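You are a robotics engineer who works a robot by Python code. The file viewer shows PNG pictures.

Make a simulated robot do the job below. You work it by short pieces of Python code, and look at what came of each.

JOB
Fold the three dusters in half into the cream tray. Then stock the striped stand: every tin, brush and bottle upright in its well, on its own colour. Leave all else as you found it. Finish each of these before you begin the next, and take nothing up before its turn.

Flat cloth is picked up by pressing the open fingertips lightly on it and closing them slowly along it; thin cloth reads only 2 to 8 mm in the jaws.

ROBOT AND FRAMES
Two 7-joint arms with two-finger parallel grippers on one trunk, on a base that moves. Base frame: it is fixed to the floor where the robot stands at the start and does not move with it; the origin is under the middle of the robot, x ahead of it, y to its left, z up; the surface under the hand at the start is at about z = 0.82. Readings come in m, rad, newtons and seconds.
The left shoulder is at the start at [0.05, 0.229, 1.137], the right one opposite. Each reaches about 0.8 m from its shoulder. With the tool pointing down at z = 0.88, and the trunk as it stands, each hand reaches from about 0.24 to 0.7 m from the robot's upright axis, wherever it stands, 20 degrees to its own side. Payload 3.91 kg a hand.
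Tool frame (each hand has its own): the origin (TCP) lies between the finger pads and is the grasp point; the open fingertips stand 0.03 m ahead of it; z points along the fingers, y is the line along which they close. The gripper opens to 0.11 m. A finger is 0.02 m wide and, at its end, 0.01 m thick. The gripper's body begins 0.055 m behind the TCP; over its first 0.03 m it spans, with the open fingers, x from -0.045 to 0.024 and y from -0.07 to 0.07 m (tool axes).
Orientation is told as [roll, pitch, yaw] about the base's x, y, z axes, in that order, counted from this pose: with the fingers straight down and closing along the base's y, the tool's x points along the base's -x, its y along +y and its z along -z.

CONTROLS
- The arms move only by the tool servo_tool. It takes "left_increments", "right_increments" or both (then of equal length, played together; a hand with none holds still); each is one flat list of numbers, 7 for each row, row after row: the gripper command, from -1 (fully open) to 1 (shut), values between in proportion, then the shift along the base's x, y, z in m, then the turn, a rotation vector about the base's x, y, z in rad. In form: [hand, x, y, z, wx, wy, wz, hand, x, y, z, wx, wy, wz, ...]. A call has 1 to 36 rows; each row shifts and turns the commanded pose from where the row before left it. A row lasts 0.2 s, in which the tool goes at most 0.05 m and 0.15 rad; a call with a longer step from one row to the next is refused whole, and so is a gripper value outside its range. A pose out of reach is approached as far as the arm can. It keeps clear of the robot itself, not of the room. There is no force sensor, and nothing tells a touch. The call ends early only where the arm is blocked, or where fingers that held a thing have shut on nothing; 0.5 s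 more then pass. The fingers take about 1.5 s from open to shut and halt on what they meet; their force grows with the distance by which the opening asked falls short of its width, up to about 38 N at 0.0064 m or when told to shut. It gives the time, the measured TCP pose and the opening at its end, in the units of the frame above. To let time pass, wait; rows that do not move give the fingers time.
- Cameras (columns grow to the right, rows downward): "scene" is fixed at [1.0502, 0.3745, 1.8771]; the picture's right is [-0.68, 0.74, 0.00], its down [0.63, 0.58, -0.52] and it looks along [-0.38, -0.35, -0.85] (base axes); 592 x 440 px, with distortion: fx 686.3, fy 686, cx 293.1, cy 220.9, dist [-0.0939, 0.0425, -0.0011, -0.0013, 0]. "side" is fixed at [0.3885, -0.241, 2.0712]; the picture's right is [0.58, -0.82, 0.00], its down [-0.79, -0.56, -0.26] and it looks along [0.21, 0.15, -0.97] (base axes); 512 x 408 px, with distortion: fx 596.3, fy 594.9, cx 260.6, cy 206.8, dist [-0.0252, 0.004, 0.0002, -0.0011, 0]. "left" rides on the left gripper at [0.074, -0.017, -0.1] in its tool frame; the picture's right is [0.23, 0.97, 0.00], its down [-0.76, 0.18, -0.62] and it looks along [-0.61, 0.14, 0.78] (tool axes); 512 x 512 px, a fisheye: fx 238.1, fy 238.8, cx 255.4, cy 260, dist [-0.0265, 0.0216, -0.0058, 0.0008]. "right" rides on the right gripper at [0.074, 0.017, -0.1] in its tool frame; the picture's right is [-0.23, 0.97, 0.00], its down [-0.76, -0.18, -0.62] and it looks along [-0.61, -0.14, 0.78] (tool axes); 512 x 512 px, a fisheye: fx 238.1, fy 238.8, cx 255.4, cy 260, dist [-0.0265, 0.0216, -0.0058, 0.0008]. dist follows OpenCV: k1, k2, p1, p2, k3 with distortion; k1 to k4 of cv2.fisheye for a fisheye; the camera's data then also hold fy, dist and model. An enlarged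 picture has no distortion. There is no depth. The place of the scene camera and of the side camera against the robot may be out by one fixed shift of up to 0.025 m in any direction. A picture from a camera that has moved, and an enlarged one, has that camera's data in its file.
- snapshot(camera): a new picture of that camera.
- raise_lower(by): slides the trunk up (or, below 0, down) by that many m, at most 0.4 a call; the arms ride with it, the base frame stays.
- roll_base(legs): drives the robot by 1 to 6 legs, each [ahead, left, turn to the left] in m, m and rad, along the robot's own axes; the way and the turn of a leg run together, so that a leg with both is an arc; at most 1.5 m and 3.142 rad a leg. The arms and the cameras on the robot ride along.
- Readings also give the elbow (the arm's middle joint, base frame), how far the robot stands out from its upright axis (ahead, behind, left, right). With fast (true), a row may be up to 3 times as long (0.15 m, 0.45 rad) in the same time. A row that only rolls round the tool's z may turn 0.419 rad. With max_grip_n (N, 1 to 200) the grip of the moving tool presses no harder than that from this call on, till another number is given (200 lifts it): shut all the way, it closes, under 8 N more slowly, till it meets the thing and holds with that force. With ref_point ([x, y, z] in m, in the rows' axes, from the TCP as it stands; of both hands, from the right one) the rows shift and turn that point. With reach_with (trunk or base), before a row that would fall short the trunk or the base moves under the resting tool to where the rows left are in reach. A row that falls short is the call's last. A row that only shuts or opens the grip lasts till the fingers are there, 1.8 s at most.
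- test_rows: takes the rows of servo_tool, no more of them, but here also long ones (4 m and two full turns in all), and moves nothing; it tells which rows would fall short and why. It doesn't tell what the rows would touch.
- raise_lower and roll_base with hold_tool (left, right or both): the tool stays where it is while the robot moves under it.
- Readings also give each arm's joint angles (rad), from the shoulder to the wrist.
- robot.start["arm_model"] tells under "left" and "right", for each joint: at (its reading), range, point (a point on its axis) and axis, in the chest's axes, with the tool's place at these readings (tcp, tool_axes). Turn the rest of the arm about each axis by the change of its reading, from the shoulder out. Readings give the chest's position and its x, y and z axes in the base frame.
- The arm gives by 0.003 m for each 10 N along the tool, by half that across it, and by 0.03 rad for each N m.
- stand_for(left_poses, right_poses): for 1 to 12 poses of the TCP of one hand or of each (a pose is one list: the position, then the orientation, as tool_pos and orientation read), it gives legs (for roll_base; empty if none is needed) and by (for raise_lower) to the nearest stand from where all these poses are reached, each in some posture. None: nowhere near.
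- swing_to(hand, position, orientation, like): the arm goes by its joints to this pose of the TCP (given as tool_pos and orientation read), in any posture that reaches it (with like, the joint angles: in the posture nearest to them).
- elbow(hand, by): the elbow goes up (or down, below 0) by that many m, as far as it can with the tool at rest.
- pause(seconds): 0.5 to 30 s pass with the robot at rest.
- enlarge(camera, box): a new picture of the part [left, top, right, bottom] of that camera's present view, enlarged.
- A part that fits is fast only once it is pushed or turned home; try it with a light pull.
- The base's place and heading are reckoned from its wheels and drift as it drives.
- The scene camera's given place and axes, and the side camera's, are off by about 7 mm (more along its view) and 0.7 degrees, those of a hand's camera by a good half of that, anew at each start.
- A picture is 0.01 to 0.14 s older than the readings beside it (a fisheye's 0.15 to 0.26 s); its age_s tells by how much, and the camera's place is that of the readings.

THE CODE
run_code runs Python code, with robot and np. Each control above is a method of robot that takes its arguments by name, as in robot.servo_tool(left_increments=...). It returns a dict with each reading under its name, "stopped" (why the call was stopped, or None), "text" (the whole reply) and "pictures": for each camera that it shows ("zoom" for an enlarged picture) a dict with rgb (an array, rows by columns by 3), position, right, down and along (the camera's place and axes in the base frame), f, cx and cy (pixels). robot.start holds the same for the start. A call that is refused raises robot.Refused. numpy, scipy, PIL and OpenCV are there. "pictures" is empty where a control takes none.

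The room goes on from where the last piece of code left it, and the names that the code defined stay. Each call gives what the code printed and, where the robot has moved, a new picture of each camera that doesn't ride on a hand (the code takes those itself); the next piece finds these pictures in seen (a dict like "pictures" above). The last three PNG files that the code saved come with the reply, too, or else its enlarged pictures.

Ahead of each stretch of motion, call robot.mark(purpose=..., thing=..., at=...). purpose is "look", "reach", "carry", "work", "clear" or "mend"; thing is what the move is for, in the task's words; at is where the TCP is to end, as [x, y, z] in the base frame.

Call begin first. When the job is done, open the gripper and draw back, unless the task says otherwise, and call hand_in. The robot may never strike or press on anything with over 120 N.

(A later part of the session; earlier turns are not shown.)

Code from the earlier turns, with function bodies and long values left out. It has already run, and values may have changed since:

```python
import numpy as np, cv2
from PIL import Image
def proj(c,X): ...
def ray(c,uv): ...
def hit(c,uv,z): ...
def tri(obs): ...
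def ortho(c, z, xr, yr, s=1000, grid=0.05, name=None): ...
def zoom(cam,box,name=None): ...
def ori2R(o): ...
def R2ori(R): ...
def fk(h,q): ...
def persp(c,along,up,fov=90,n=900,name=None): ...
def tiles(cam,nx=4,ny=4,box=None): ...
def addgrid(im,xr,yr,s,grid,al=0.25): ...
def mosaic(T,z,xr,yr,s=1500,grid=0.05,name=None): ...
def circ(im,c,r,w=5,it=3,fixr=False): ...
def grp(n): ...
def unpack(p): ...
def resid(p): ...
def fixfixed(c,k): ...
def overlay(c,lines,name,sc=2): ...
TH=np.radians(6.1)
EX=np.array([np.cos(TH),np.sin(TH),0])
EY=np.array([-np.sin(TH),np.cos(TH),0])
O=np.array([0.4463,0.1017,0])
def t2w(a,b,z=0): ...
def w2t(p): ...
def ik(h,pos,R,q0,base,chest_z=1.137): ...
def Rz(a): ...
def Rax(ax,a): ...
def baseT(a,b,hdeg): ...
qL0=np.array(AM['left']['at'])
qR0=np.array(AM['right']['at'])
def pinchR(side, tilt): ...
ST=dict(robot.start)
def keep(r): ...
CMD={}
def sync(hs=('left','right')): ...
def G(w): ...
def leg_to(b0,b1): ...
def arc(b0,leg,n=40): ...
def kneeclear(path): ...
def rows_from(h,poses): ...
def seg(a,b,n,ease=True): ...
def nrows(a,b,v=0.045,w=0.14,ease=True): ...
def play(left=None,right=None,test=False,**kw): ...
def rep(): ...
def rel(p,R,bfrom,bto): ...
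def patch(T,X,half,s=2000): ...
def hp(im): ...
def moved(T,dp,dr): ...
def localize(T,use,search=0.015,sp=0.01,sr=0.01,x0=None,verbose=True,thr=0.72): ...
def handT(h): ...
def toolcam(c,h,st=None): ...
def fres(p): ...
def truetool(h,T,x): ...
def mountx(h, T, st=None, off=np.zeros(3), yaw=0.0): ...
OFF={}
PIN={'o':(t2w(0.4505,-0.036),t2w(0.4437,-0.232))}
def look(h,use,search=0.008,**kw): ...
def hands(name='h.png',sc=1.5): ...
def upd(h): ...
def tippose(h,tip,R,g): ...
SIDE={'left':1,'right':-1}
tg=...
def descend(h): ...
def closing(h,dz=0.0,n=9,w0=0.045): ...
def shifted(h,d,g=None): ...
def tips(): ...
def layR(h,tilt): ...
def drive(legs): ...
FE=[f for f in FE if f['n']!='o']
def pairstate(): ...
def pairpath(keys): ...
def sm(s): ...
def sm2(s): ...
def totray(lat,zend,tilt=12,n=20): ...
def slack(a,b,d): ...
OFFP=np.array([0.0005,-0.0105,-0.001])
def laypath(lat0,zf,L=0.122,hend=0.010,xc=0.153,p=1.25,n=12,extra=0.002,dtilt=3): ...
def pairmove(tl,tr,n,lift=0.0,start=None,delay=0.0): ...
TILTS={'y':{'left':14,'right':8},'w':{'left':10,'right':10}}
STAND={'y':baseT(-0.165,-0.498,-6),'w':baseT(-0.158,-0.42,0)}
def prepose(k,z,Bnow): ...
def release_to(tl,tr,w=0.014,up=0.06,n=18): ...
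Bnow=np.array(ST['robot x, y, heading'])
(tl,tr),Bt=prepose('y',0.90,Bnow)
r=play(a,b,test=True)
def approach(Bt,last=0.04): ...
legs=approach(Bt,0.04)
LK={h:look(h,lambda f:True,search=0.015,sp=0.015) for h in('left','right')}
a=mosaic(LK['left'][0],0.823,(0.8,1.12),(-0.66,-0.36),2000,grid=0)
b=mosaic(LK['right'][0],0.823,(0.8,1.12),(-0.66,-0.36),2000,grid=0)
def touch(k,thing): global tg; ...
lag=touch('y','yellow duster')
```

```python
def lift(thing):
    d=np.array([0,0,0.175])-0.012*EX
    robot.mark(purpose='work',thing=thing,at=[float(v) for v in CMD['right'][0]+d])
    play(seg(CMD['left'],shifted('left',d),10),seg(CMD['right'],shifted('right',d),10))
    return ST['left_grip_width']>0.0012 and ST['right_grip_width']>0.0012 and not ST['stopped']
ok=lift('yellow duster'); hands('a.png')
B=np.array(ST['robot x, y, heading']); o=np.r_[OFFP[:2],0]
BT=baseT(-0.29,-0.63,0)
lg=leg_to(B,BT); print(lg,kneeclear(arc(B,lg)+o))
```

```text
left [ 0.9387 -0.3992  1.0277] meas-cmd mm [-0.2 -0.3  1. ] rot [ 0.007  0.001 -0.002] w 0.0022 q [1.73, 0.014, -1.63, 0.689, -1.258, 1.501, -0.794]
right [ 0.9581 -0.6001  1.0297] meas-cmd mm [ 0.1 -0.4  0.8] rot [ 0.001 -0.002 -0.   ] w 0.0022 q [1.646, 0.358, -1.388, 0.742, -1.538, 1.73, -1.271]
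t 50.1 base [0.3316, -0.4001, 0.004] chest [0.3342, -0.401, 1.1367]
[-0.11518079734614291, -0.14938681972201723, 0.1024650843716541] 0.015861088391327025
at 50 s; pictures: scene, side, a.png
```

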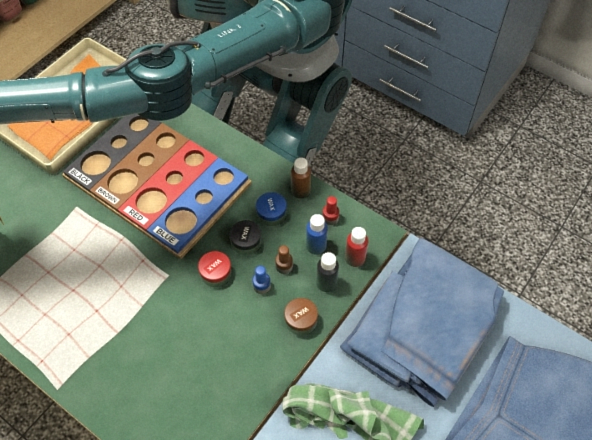

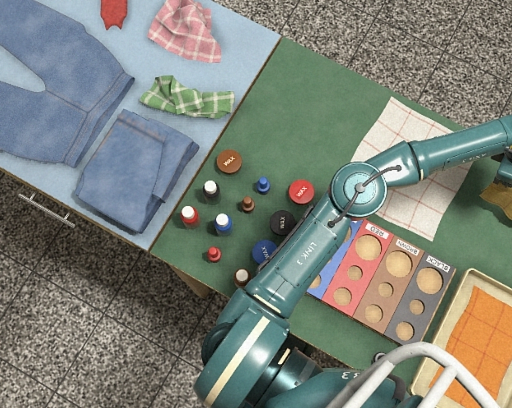

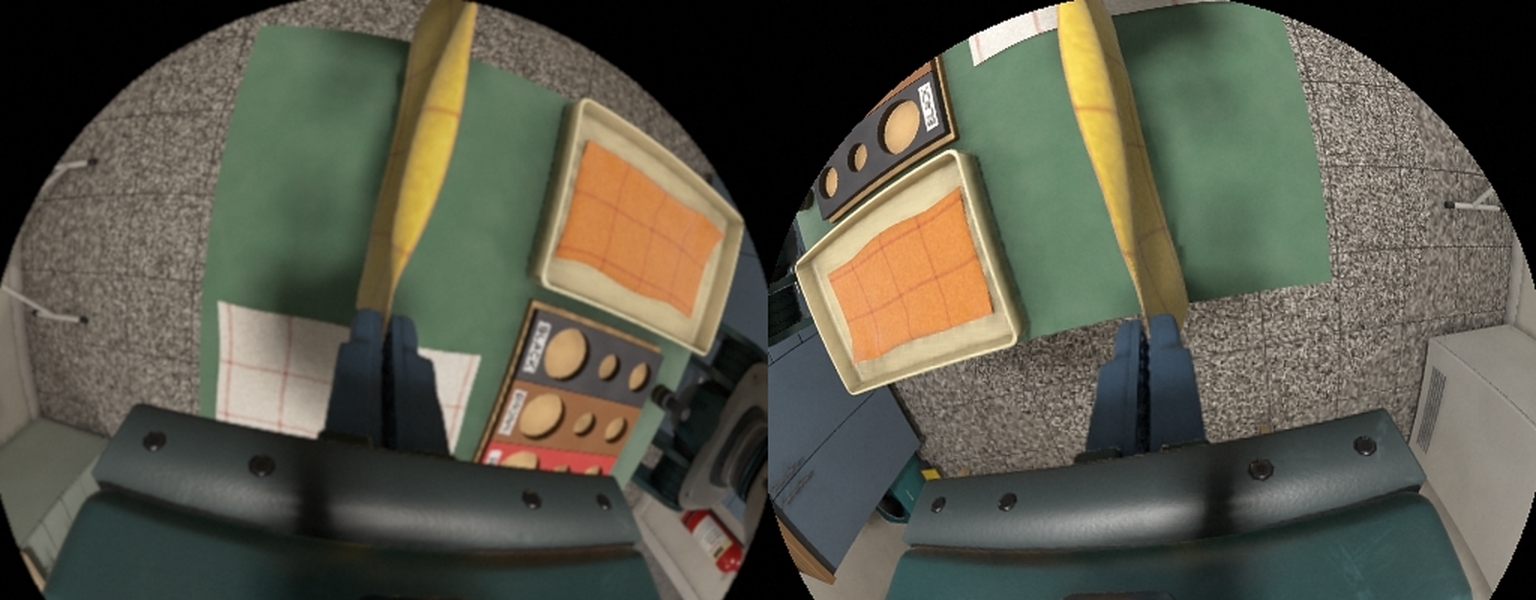

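```python
def retreat(BT,first=0.04):
    B=np.array(ST['robot x, y, heading']); Bm=np.r_[B[:2]-first*np.array([np.cos(B[2]),np.sin(B[2])]),B[2]]
    legs=([[-first,0,0]] if first else [])+[leg_to(Bm,BT)]; print(legs,kneeclear(arc(Bm,legs[-1])+np.r_[OFFP[:2],0])); return legs
legs=retreat(BT)
robot.mark(purpose='carry',thing='yellow duster',at=[float(v) for v in t2w(0.249,-0.63,1.0)])
drive(legs)
FE=[f for f in FE if f['n']!='y']
def tmosaic(T,z,ar,br,s=2000,grid=0.02,name=None):
    # view in the table's axes
    Rt=Rz(-TH); TT=[]
    for c in T:
        c=dict(c); c['position']=Rt@(c['position']-O)
        for a in('right','down','along'): c[a]=Rt@c[a]
        TT.append(c)
    return mosaic(TT,z,ar,br,s,grid,name)
def fixedT(cam,box,nx=2,ny=2): return [fixfixed(c,{'scene':'sc','side':'sd'}[cam]) for c in tiles(cam,nx,ny,box)]
ims=[tmosaic(fixedT('scene',[0,30,170,180]),0.83,(0,0.32),(-0.81,-0.58),2200),tmosaic(fixedT('side',[400,260,512,408],1,2),0.83,(0,0.32),(-0.81,-0.58),2200)]
Image.fromarray(np.hstack(ims)).save('a.png')
hands()
```

```text
[[-0.04, 0, 0], [-0.07521580045000097, -0.15143612140945029, 0.1024650843716541]] 0.046305811606858836
left [ 0.8307 -0.4898  1.0273] meas-cmd mm [0. 0. 0.] rot [0. 0. 0.] w 0.0022 q [1.726, 0.017, -1.628, 0.693, -1.257, 1.497, -0.796]
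right [ 0.8711 -0.6875  1.0292] meas-cmd mm [0. 0. 0.] rot [0. 0. 0.] w 0.0022 q [1.644, 0.358, -1.388, 0.742, -1.538, 1.73, -1.271]
t 52.9 base [0.2289, -0.55, 0.113] chest [0.2294, -0.5553, 1.1365]
base table [-0.285 -0.625] 0.4
at 54 s; pictures: scene, side, a.png, h.png
```

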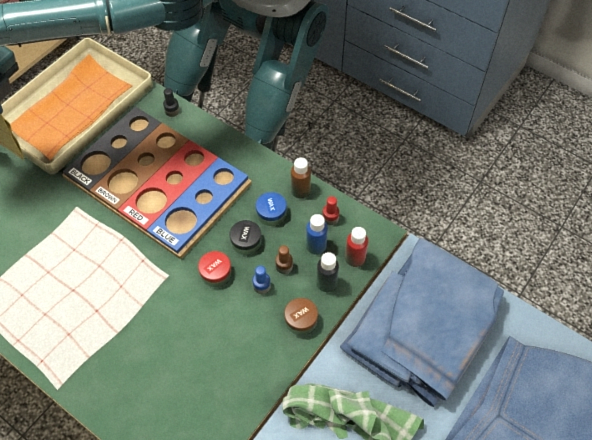

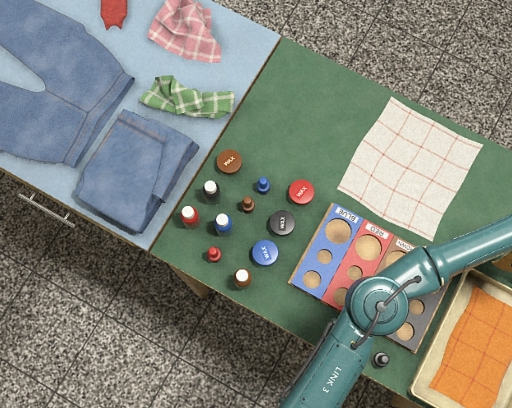

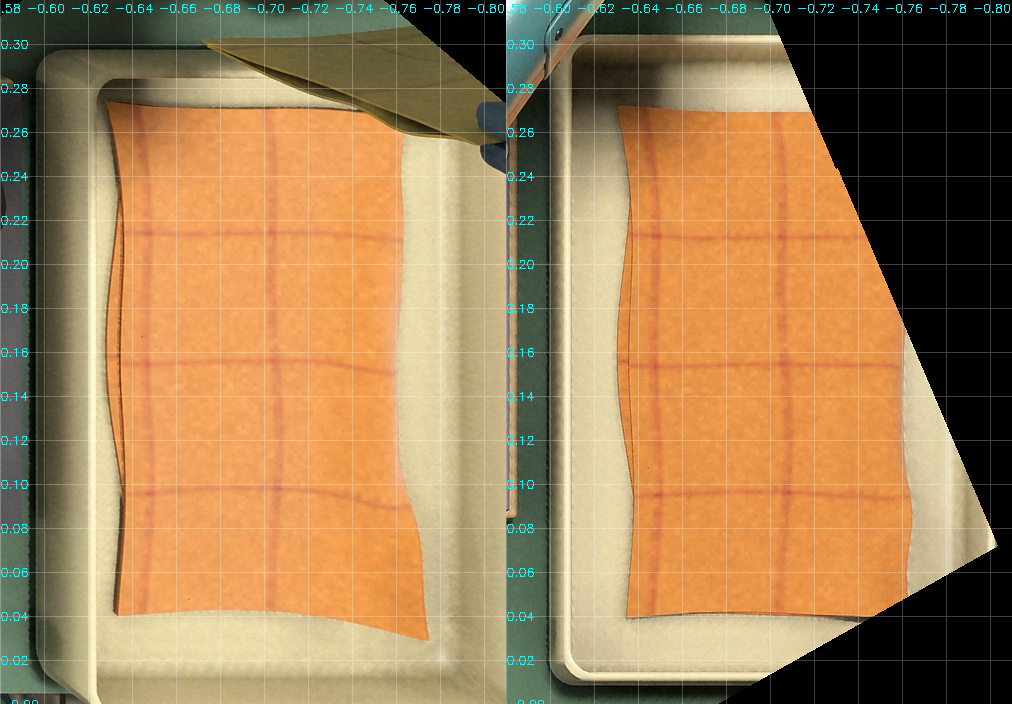

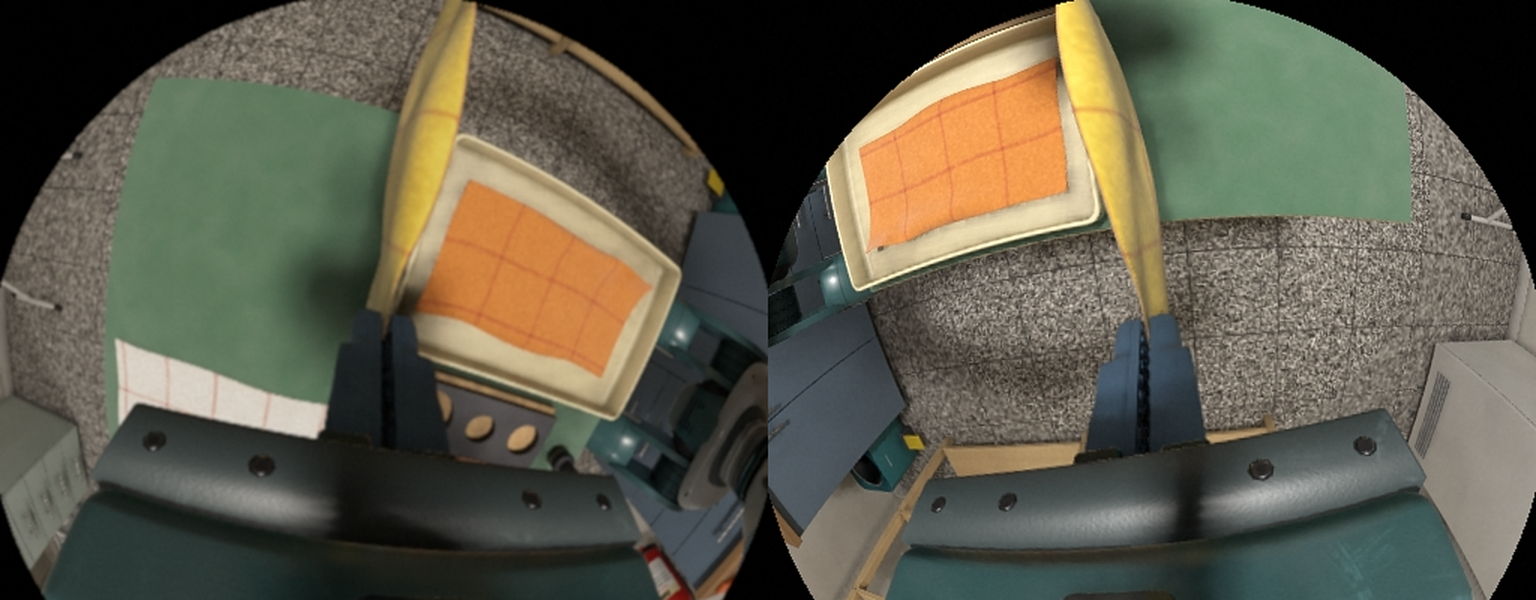

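```python
a,b=slack(*totray(-0.631,0.987,n=18),0.001)
r=play(a,b,test=True)
if 'every row' in r['text']:
    robot.mark(purpose='carry',thing='yellow duster',at=[float(v) for v in b[-1][0]])
    play(a,b)
    OFF['right']=OFFP.copy(); LK['right']=look('right',lambda f:True,search=0.015)
    hands(); zc=fixfixed(zoom('scene',[0,20,200,200],'a.png'),'sc')
```

```text
every row is in reach
left [ 0.5645 -0.5157  1.0157] meas-cmd mm [-0.5 -0.1 -0.2] rot [-0.002 -0.002 -0.003] w 0.0022 q [2.091, 0.136, -1.798, 2.0, -1.344, 1.477, 1.752]
right [ 0.7634 -0.4945  1.0182] meas-cmd mm [-0.2 -0.1  0.4] rot [ 0.003  0.001 -0.004] w 0.0022 q [1.578, 0.124, -1.328, 1.005, -1.454, 1.714, -2.251]
t 58.5 base [0.2287, -0.5503, 0.113] chest [0.2292, -0.5553, 1.1356]
n 27 med err mm 0.23 dp mm [ -1.6 -12.6  -2.2] dr mrad [ 0.2 -6.5 -4.2] sd [0.7 0.6 0.7 2.2 1.6 1. ]
right true-told mm [ -0.4 -12.7  -1.8] rot mrad [-0.2 -6.3 -4.2] tip [ 0.2461 -0.6331  0.9873]
at 59 s; pictures: scene, side, h.png, a.png
```

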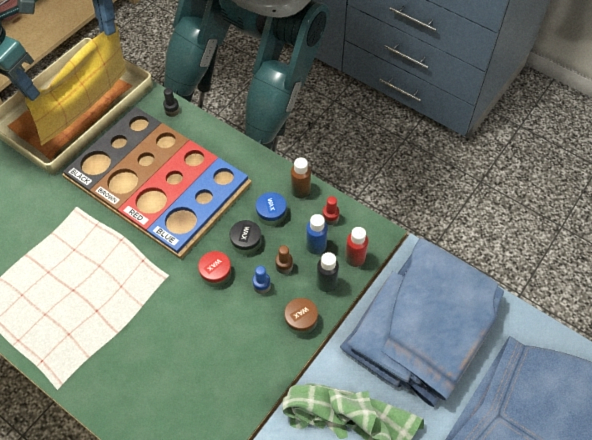

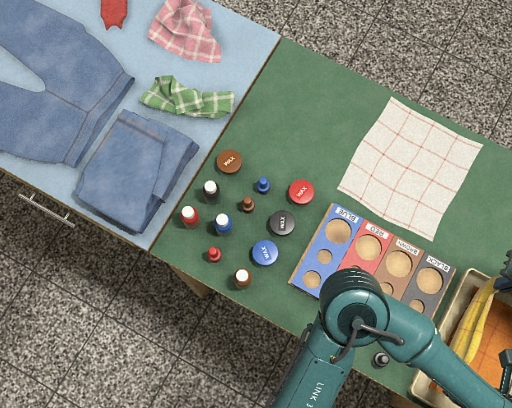

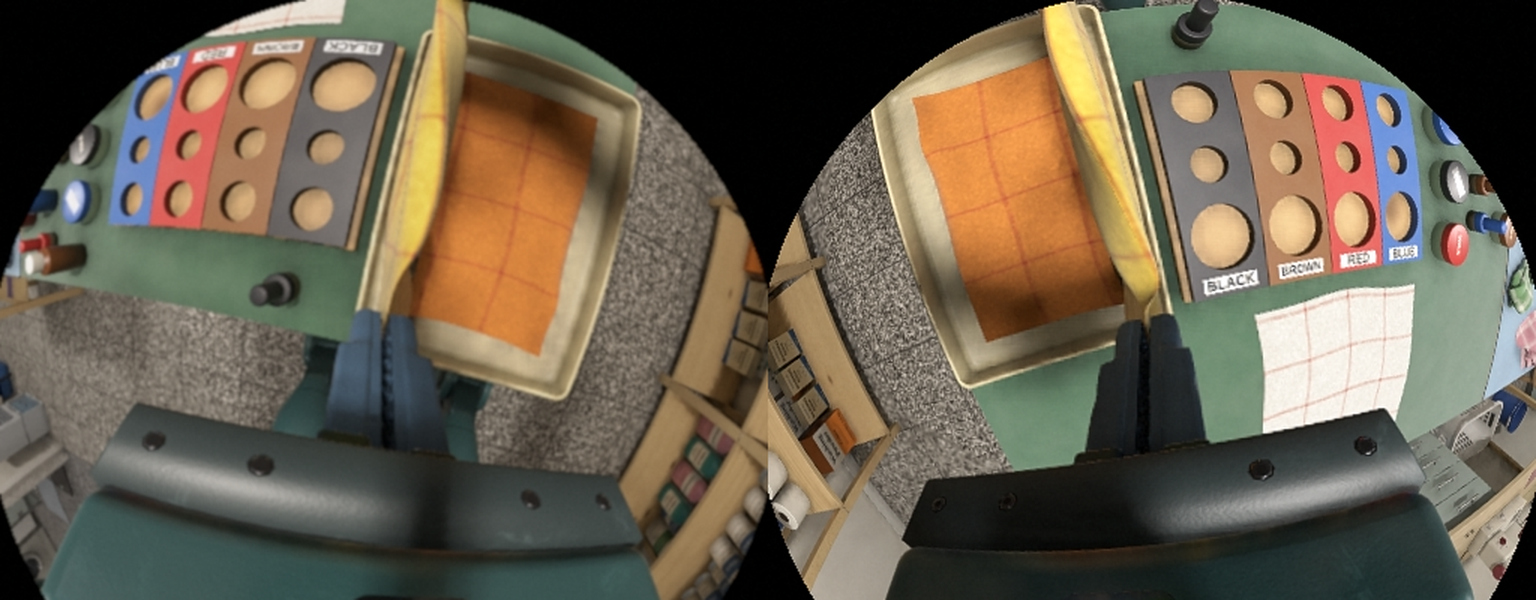

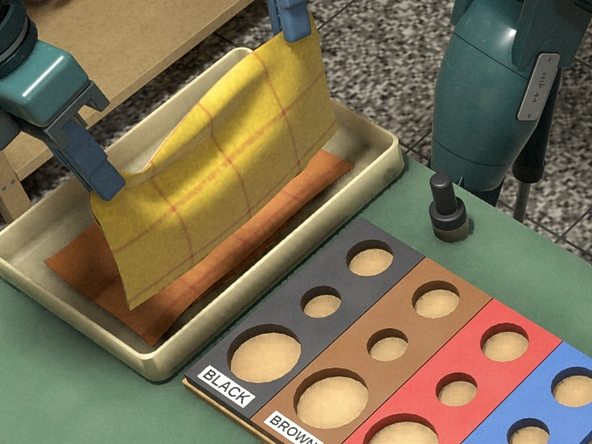

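```python
print(w2t(hit(zc,(130,308),0.866)).round(4),w2t(hit(zc,(336,128),0.866)).round(4))
OFFP=np.array([-0.0004,-0.0125,-0.001])
a,b=slack(*laypath(-0.626,0.830,hend=0.013,xc=0.154),-0.0012)
r=play(a,b,test=True)
if 'every row' in r['text']:
    robot.mark(purpose='work',thing='yellow duster',at=[float(v) for v in b[-1][0]])
    play(a,b); hands(); zc=fixfixed(zoom('scene',[0,20,200,200],'a.png'),'sc')
```

```text
[ 0.2709 -0.6408  0.866 ] [ 0.0391 -0.6453  0.866 ]
every row is in reach
left [ 0.5781 -0.6333  0.8719] meas-cmd mm [-0.4  0.1  0.4] rot [-0.     0.003 -0.002] w 0.0022 q [1.737, -0.34, -1.976, 1.522, -1.55, 1.424, 1.81]
right [ 0.7791 -0.6118  0.8732] meas-cmd mm [-0.4  0.2 -0.2] rot [-0.007 -0.002 -0.002] w 0.0022 q [1.311, 0.447, -1.382, 1.187, -1.536, 1.499, -2.461]
t 62.5 base [0.2287, -0.5502, 0.113] chest [0.2292, -0.5551, 1.1371]
at 62 s; pictures: scene, side, h.png, a.png
```

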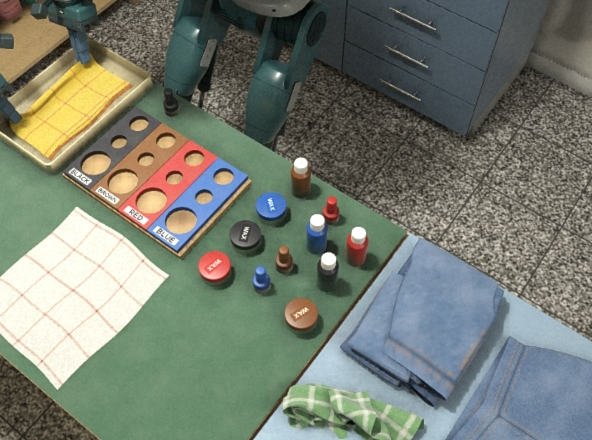

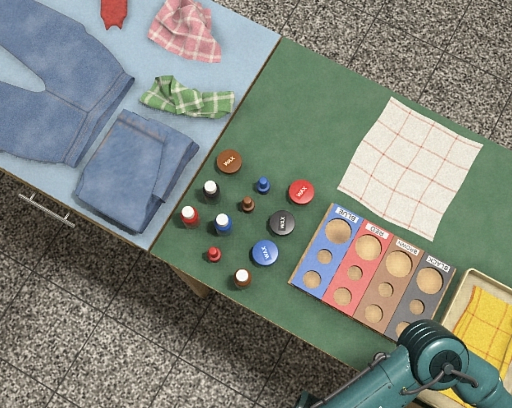

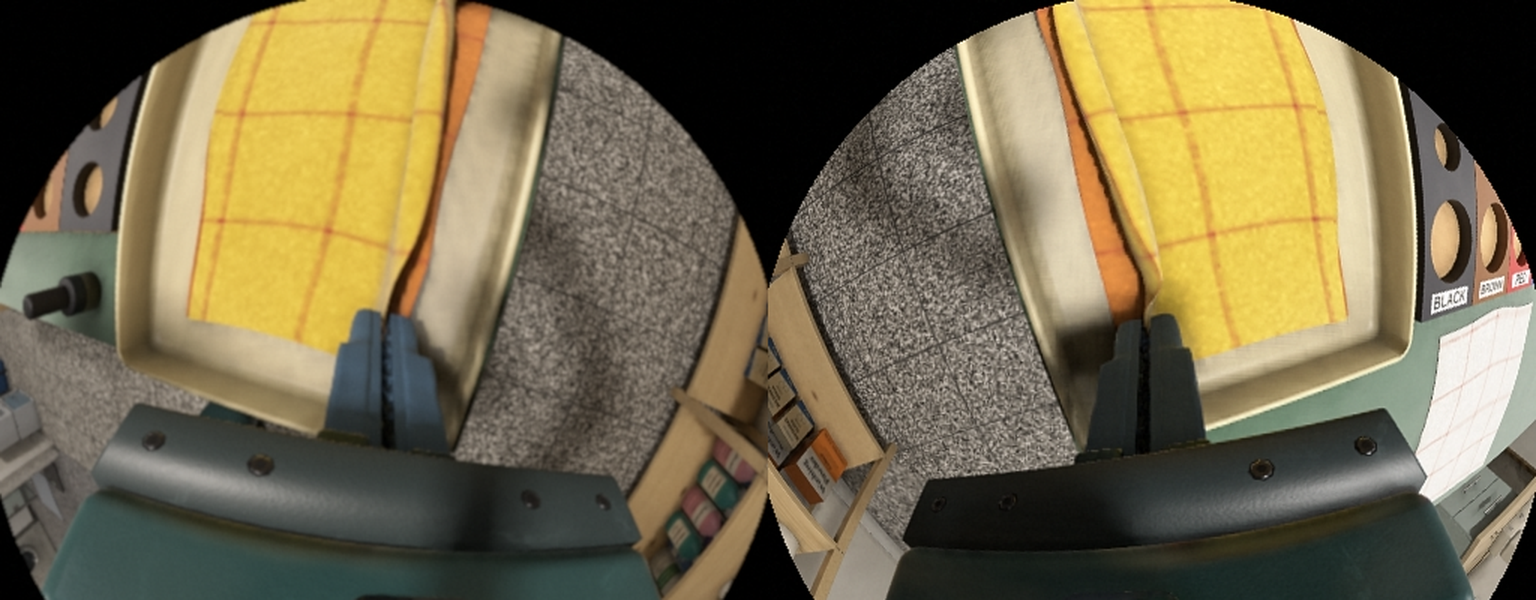

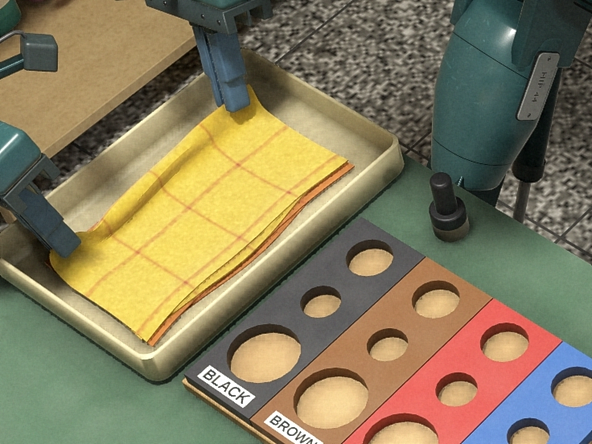

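```python
zoom('scene',[0,50,110,140],'a.png'); zoom('right',[170,0,330,240],'b.png'); zoom('left',[190,0,350,240],'c.png');
```

```text
at 62 s; pictures: a.png, b.png, c.png
```

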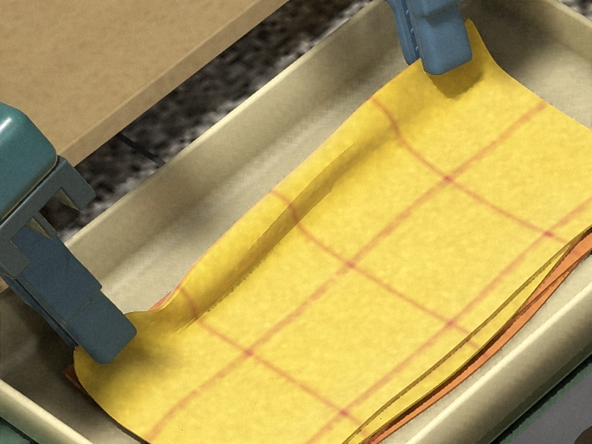

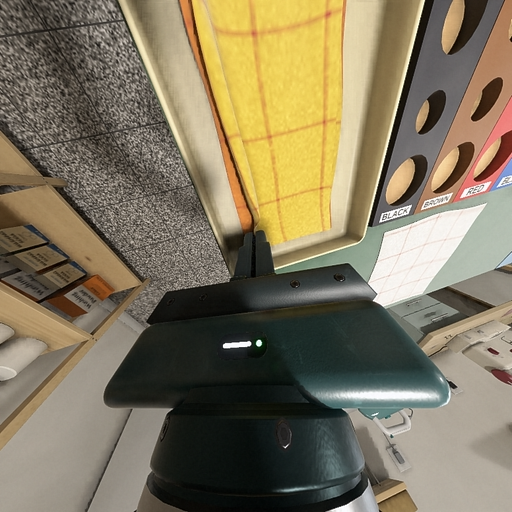

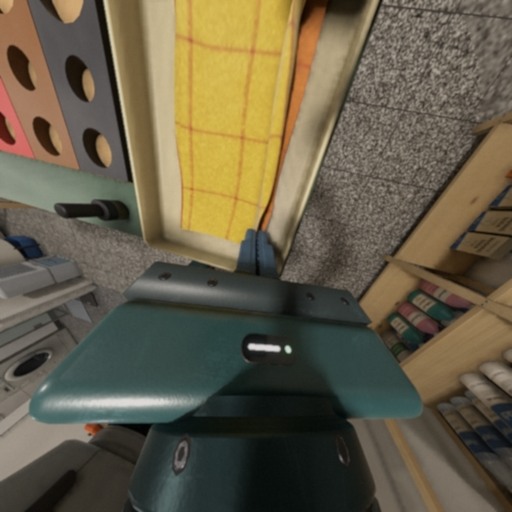

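```python
c0,a0,u=pairstate()
keys=[(c0+np.array([0,0,0.001])*s-0.002*EY*s,0,np.radians(17)*s) for s in (0.2,0.45,0.7,0.9,1)]
a,b=slack(*pairpath(keys),-0.002)
r=play(a,b,test=True)
if 'every row' in r['text']:
    robot.mark(purpose='work',thing='yellow duster',at=[float(v) for v in b[-1][0]])
    play(a,b); hands(); zoom('scene',[0,50,110,140],'a.png')
```

```text
every row is in reach
left [ 0.5775 -0.6406  0.8698] meas-cmd mm [-0.1  2.9  0.7] rot [-0.055 -0.008  0.001] w 0.0022 q [1.297, -0.408, -1.688, 1.281, -1.995, 2.009, 1.627]
right [ 0.7828 -0.6217  0.871 ] meas-cmd mm [ 0.2  0.1 -0. ] rot [-0.    -0.001  0.002] w 0.0022 q [1.204, 0.543, -1.262, 1.168, -1.354, 1.391, -2.674]
t 64.0 base [0.2287, -0.5502, 0.113] chest [0.2292, -0.5552, 1.1371]
at 64 s; pictures: scene, side, h.png, a.png
```

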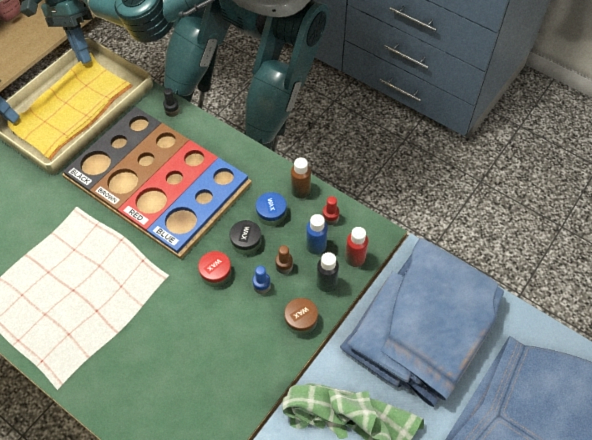

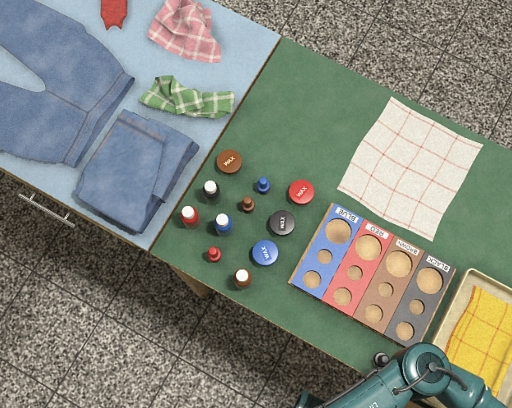

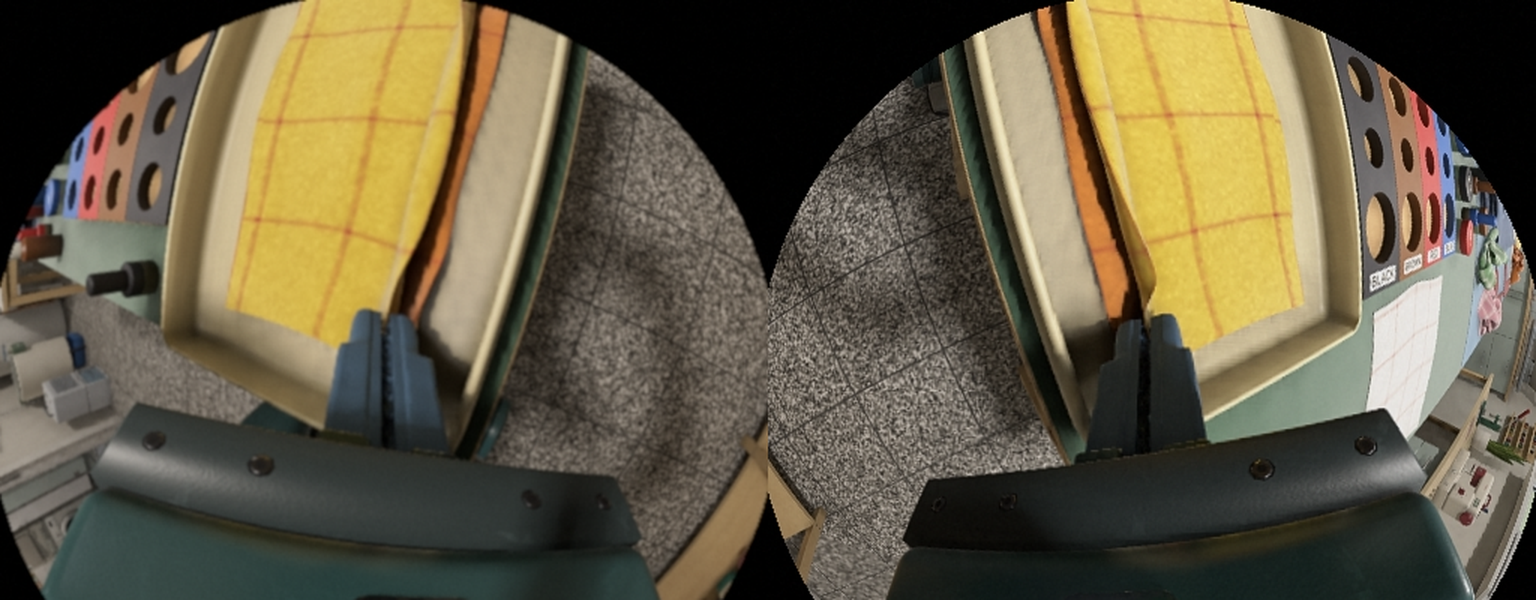

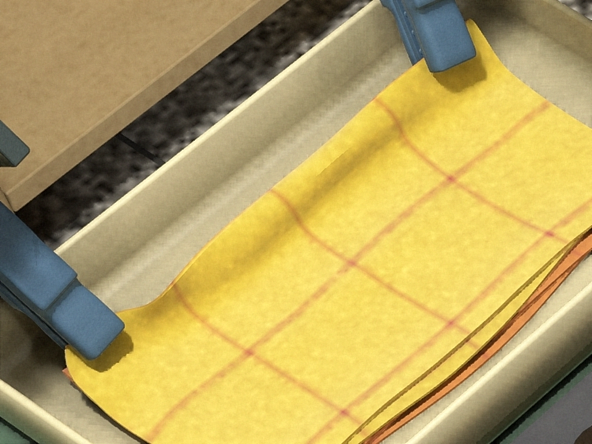

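```python
def release2(tl,tr,w=0.012,n=18,untilt=12):
    c0,a0,u=pairstate(); zt=(CMD['left'][1][:,2]+CMD['right'][1][:,2])/2; zt/=np.linalg.norm(zt)
    keys=[(c0,0,0),(c0,0,0),(c0-0.008*zt,0,-np.radians(untilt)*0.3),(c0-0.016*zt+[0,0,0.003],0,-np.radians(untilt)*0.6),(c0-0.018*zt+[0,0,0.022],0,-np.radians(untilt)),(c0-0.016*zt+[0,0,0.045],0,-np.radians(untilt+4))]
    pa,pb=pairpath(keys)
    for q in pa+pb: q[2]=G(w)
    a,b=pairmove(tl,tr,n,lift=0.02,start={'left':pa[-1],'right':pb[-1]},delay=0.15)
    return pa+a,pb+b
Bnow=np.array(ST['robot x, y, heading'])
(tl,tr),Bt=prepose('w',0.90,Bnow)
a,b=release2(tl,tr)
r=play(a,b,test=True)
if 'every row' in r['text']:
    robot.mark(purpose='clear',thing='yellow duster',at=[float(v) for v in b[5][0]])
    play(a,b); hands(); zoom('scene',[0,30,170,170],'a.png')
```

```text
every row is in reach
left [ 0.8178 -0.3553  0.9312] meas-cmd mm [-0.   3.   0.7] rot [-0.005  0.055  0.005] w 0.0457 q [1.513, 0.316, -1.513, 0.866, -1.461, 1.52, -1.014]
right [ 0.8355 -0.5608  0.9303] meas-cmd mm [ 0.5  0.3 -0.2] rot [-0.004 -0.    -0.004] w 0.0454 q [1.459, 0.215, -1.396, 0.904, -1.616, 1.513, -0.895]
t 69.7 base [0.2287, -0.5502, 0.113] chest [0.2292, -0.5551, 1.1369]
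at 70 s; pictures: scene, side, h.png, a.png
```

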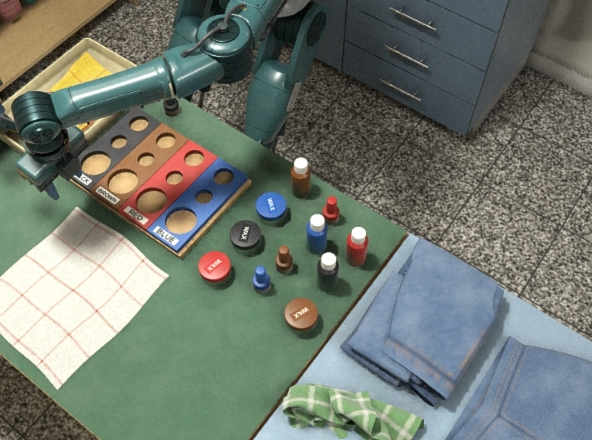

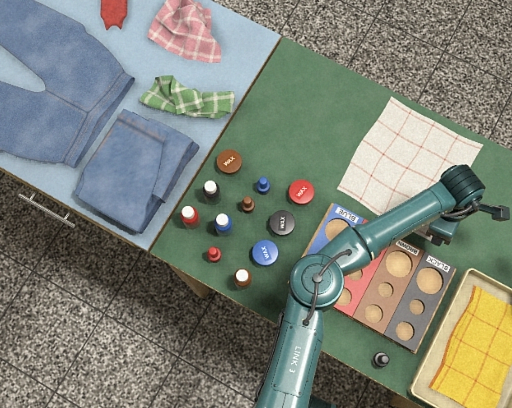

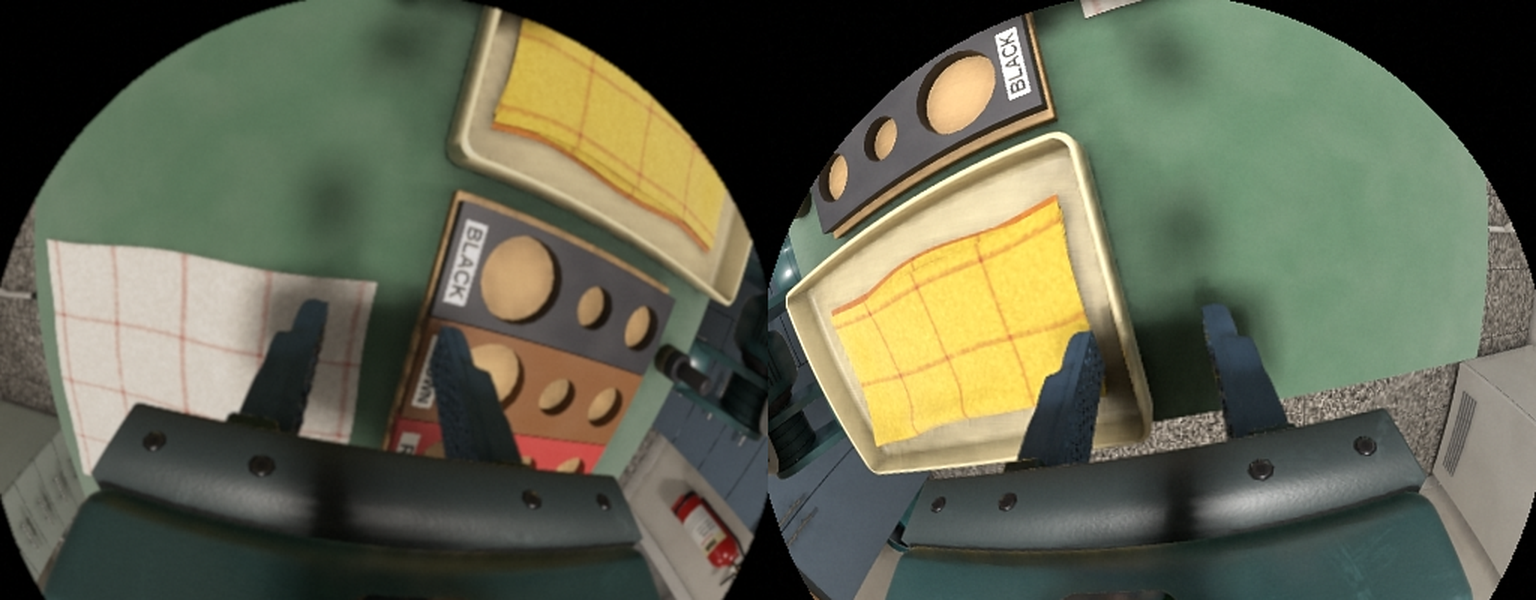

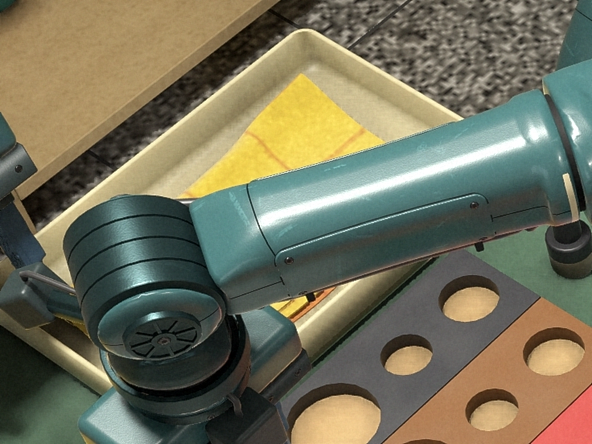

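```python
legs=approach(Bt,0.0)
robot.mark(purpose='reach',thing='white duster',at=[float(v) for v in PIN['w'][1]+[0,0,0.93]])
drive(legs)
for h in OFF: OFF[h]=OFFP.copy()
LK={h:look(h,lambda f:True,search=0.015,sp=0.015) for h in('left','right')}
a=mosaic(LK['left'][0],0.823,(0.78,1.10),(-0.40,-0.10),2000,grid=0); b=mosaic(LK['right'][0],0.823,(0.78,1.10),(-0.40,-0.10),2000,grid=0)
for im in(a,b):
    for p in PIN['w']: cv2.drawMarker(im,(int((-0.10-p[1])*2000),int((1.10-p[0])*2000)),(0,0,255),0,30,1)
Image.fromarray(np.hstack([a,b])).save('a.png')
ims=[tmosaic(fixedT('scene',[0,30,170,180]),0.835,(0,0.32),(-0.81,-0.58),2200),tmosaic(fixedT('side',[400,260,512,408],1,2),0.835,(0,0.32),(-0.81,-0.58),2200)]
Image.fromarray(np.hstack(ims)).save('b.png')
```

```text
[[0.13007764285233198, 0.21704908568075998, -0.006534915628345905]] clear 0.03312185342486239 0.127
left [ 0.9254 -0.1258  0.9316] meas-cmd mm [0. 0. 0.] rot [0. 0. 0.] w 0.0457 q [1.515, 0.316, -1.513, 0.867, -1.463, 1.52, -1.012]
right [ 0.9419 -0.331   0.9306] meas-cmd mm [0. 0. 0.] rot [0. 0. 0.] w 0.0454 q [1.459, 0.218, -1.396, 0.909, -1.616, 1.513, -0.894]
t 72.4 base [0.3342, -0.3209, 0.111] chest [0.3364, -0.3231, 1.1369]
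base table [-0.156 -0.408] 0.3
n 27 med err mm 0.3 dp mm [ 0.5 -6.9  0.3] dr mrad [-7.5 -6.3 -3.9] sd [0.4 0.5 0.4 2.1 1.3 0.8]
left true-told mm [ 3.  -8.7  1.3] rot mrad [-7.4 -6.5  1.6] tip [ 0.4529 -0.2915  0.9035]
n 32 med err mm 0.24 dp mm [  0.7 -10.4  -1.6] dr mrad [-8.1 -5.1 -0.8] sd [0.3 0.4 0.3 1.4 1.1 0.7]
right true-told mm [  1.6 -11.1  -0.9] rot mrad [-9.1 -6.6 -1.8] tip [ 0.4474 -0.4892  0.9001]
at 72 s; pictures: scene, side, a.png, b.png
```

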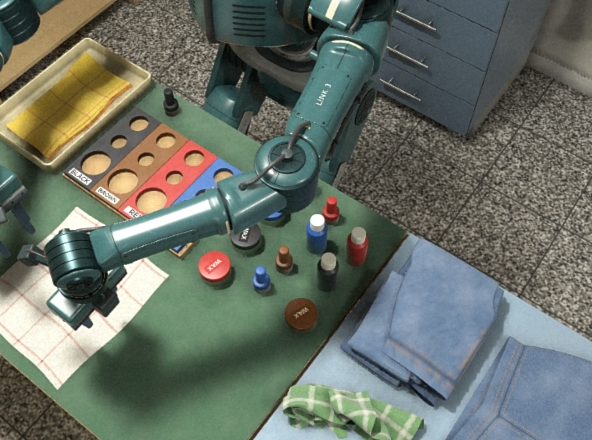

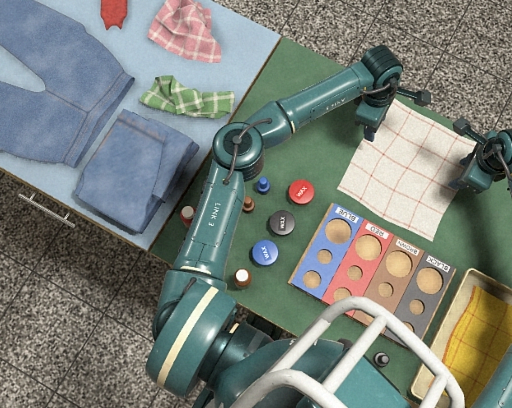

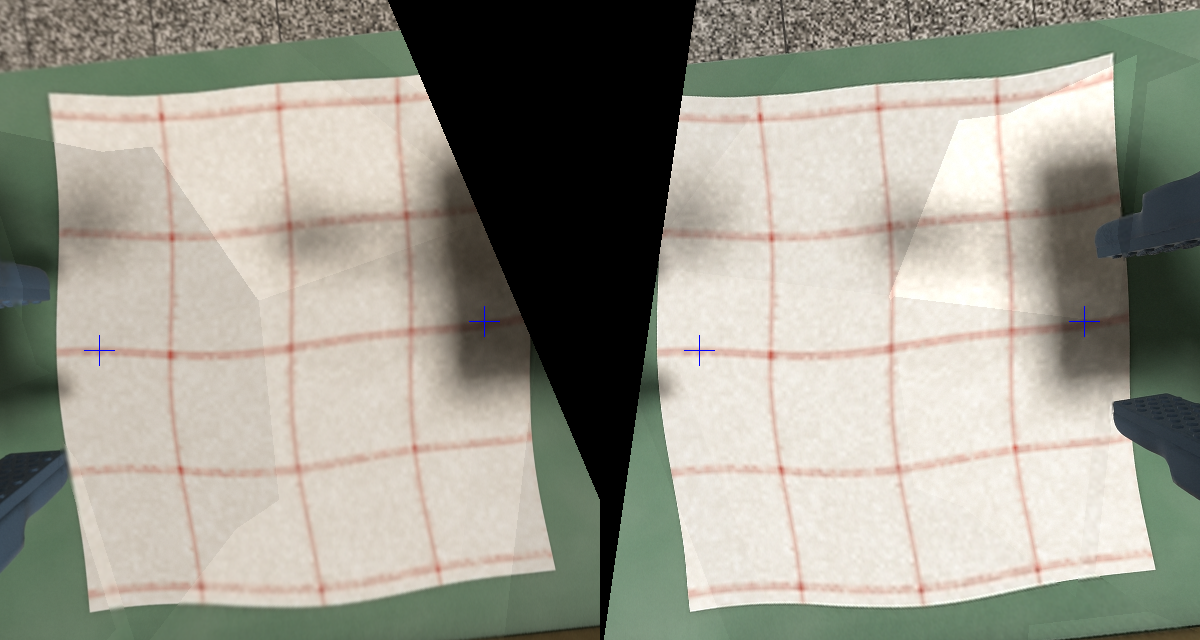

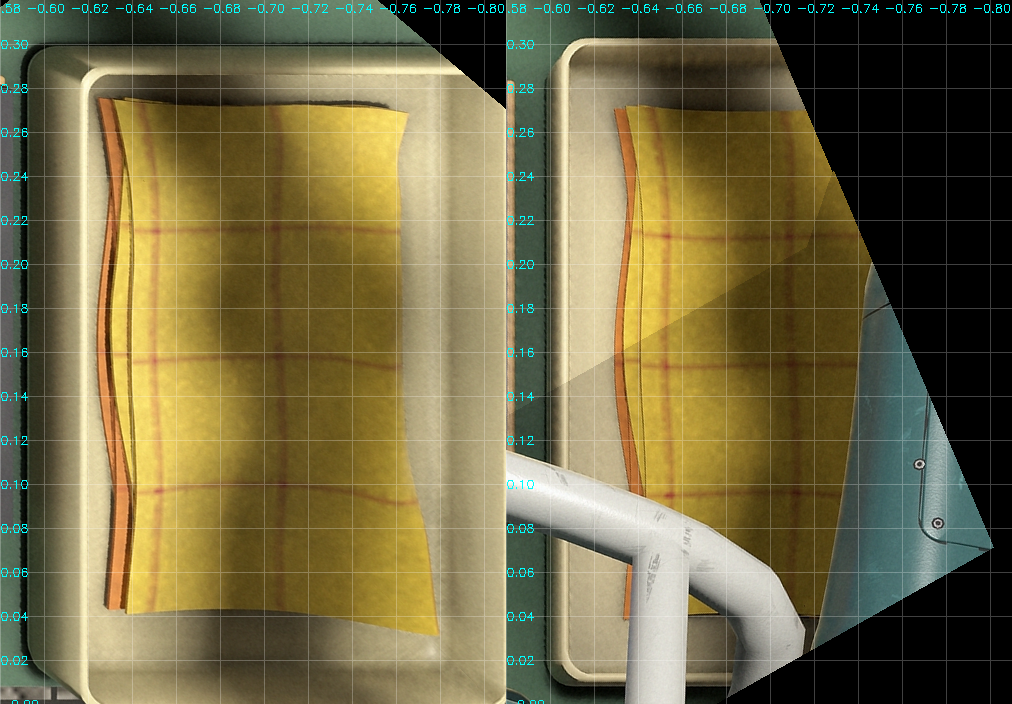

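```python
lag=touch('w','white duster'); print(lag)
if lag and min(lag.values())>0.001:
    robot.mark(purpose='work',thing='white duster',at=[float(v) for v in CMD['right'][0]])
    play(closing('left',lag['left']-0.0025),closing('right',lag['right']-0.0025))
    hands('a.png')
    if ST['left_grip_width']>0.0012 and ST['right_grip_width']>0.0012:
        ok=lift('white duster'); print(ok)
hands()
```

```text
every row is in reach
left [ 0.921  -0.1361  0.8533] meas-cmd mm [-0.2 -0.1  0.9] rot [ 0.001 -0.003  0.001] w 0.0454 q [1.391, 0.316, -1.555, 0.911, -1.539, 1.346, -0.995]
right [ 0.938  -0.3357  0.856 ] meas-cmd mm [-0.4  0.8  1.4] rot [-0.004 -0.004 -0.003] w 0.0454 q [1.34, 0.222, -1.431, 0.888, -1.655, 1.389, -0.929]
t 74.6 base [0.3343, -0.3206, 0.111] chest [0.3362, -0.3227, 1.1369]
{'left': np.float64(0.0009276265759595725), 'right': np.float64(0.001366999691864601)}
at 75 s; pictures: scene, side, h.png
```

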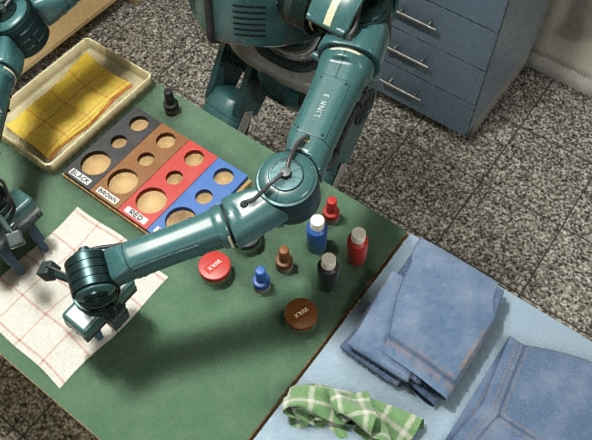

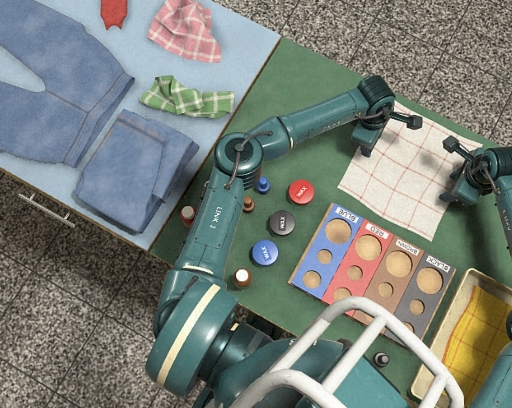

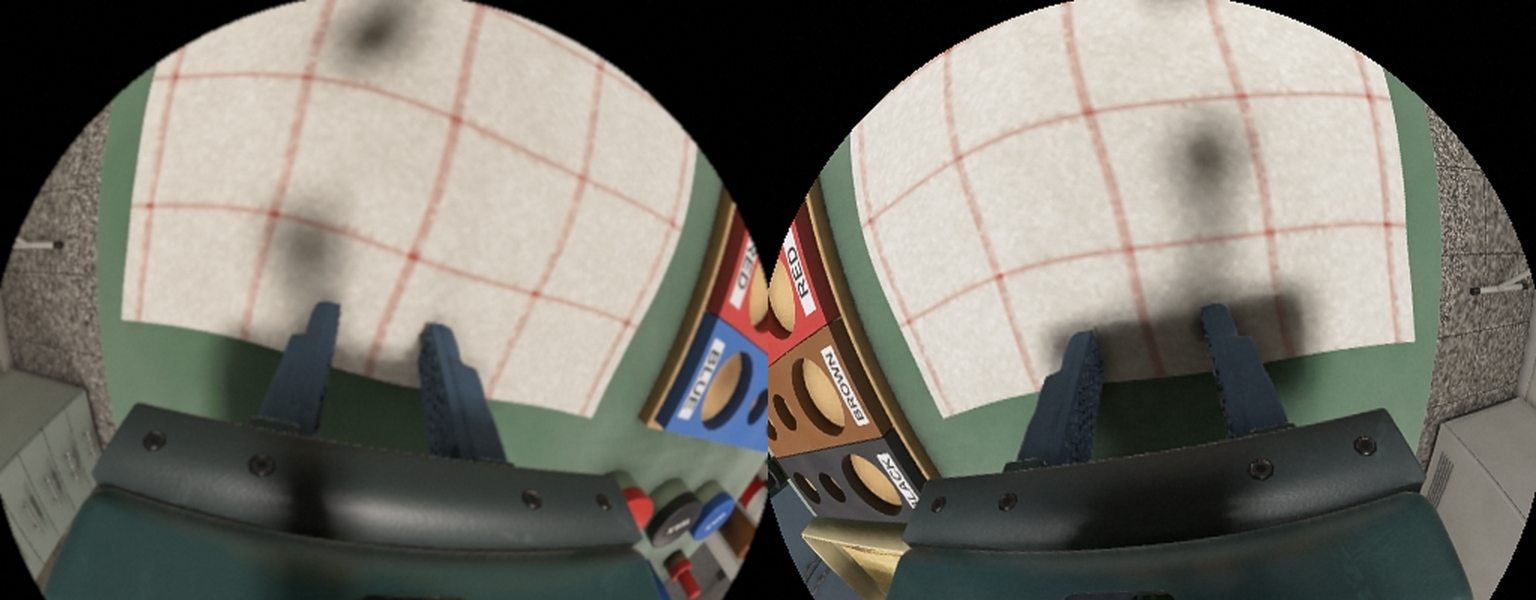

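```python
hands('a.png')
LK2={h:look(h,lambda f:True,search=0.005) for h in('left','right')}
print(CMD['left'][2],CMD['right'][2])
```

```text
n 16 med err mm 0.9 dp mm [  1.7 -10.2   3.2] dr mrad [ 7.2 -3.7 -6.7] sd [0.9 0.7 0.4 3.6 4.  2.2]
left true-told mm [  4.  -10.5   5.1] rot mrad [ 6.5 -4.1 -0.8] tip [ 0.4496 -0.3025  0.8287]
n 17 med err mm 0.65 dp mm [ -0.2 -13.9   0. ] dr mrad [ 5.  -7.2 -0.6] sd [0.6 0.6 0.3 3.5 2.4 1.9]
right true-told mm [  1.1 -13.5   0.1] rot mrad [ 3.8 -8.7 -1.4] tip [ 0.4423 -0.4952  0.8266]
0.18181818181818188 0.18181818181818188
at 75 s; pictures: a.png
```

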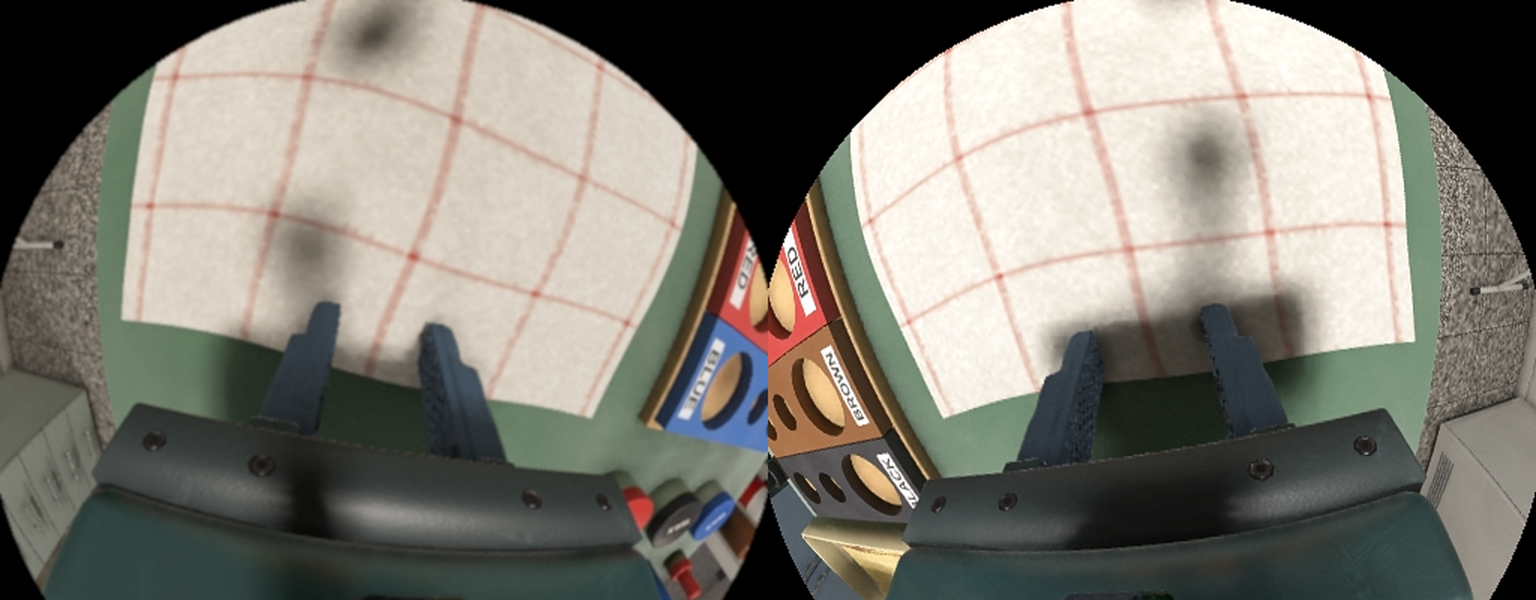

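```python
robot.mark(purpose='work',thing='white duster',at=[float(v) for v in CMD['right'][0]])
play(closing('left',lag['left']-0.0027,n=8,w0=0.036),closing('right',lag['right']-0.0025,n=8))
hands()
```

```text
left [ 0.9211 -0.1362  0.8532] meas-cmd mm [-0.1 -0.2  2.6] rot [ 0.003 -0.     0.003] w 0.0022 q [1.391, 0.312, -1.555, 0.902, -1.539, 1.347, -0.997]
right [ 0.9378 -0.3348  0.8561] meas-cmd mm [-0.6  1.7  2.6] rot [ 0.003 -0.001  0.004] w 0.0022 q [1.339, 0.22, -1.428, 0.881, -1.649, 1.388, -0.942]
t 77.8 base [0.3343, -0.3206, 0.111] chest [0.3354, -0.3228, 1.137]
at 78 s; pictures: scene, side, h.png
```

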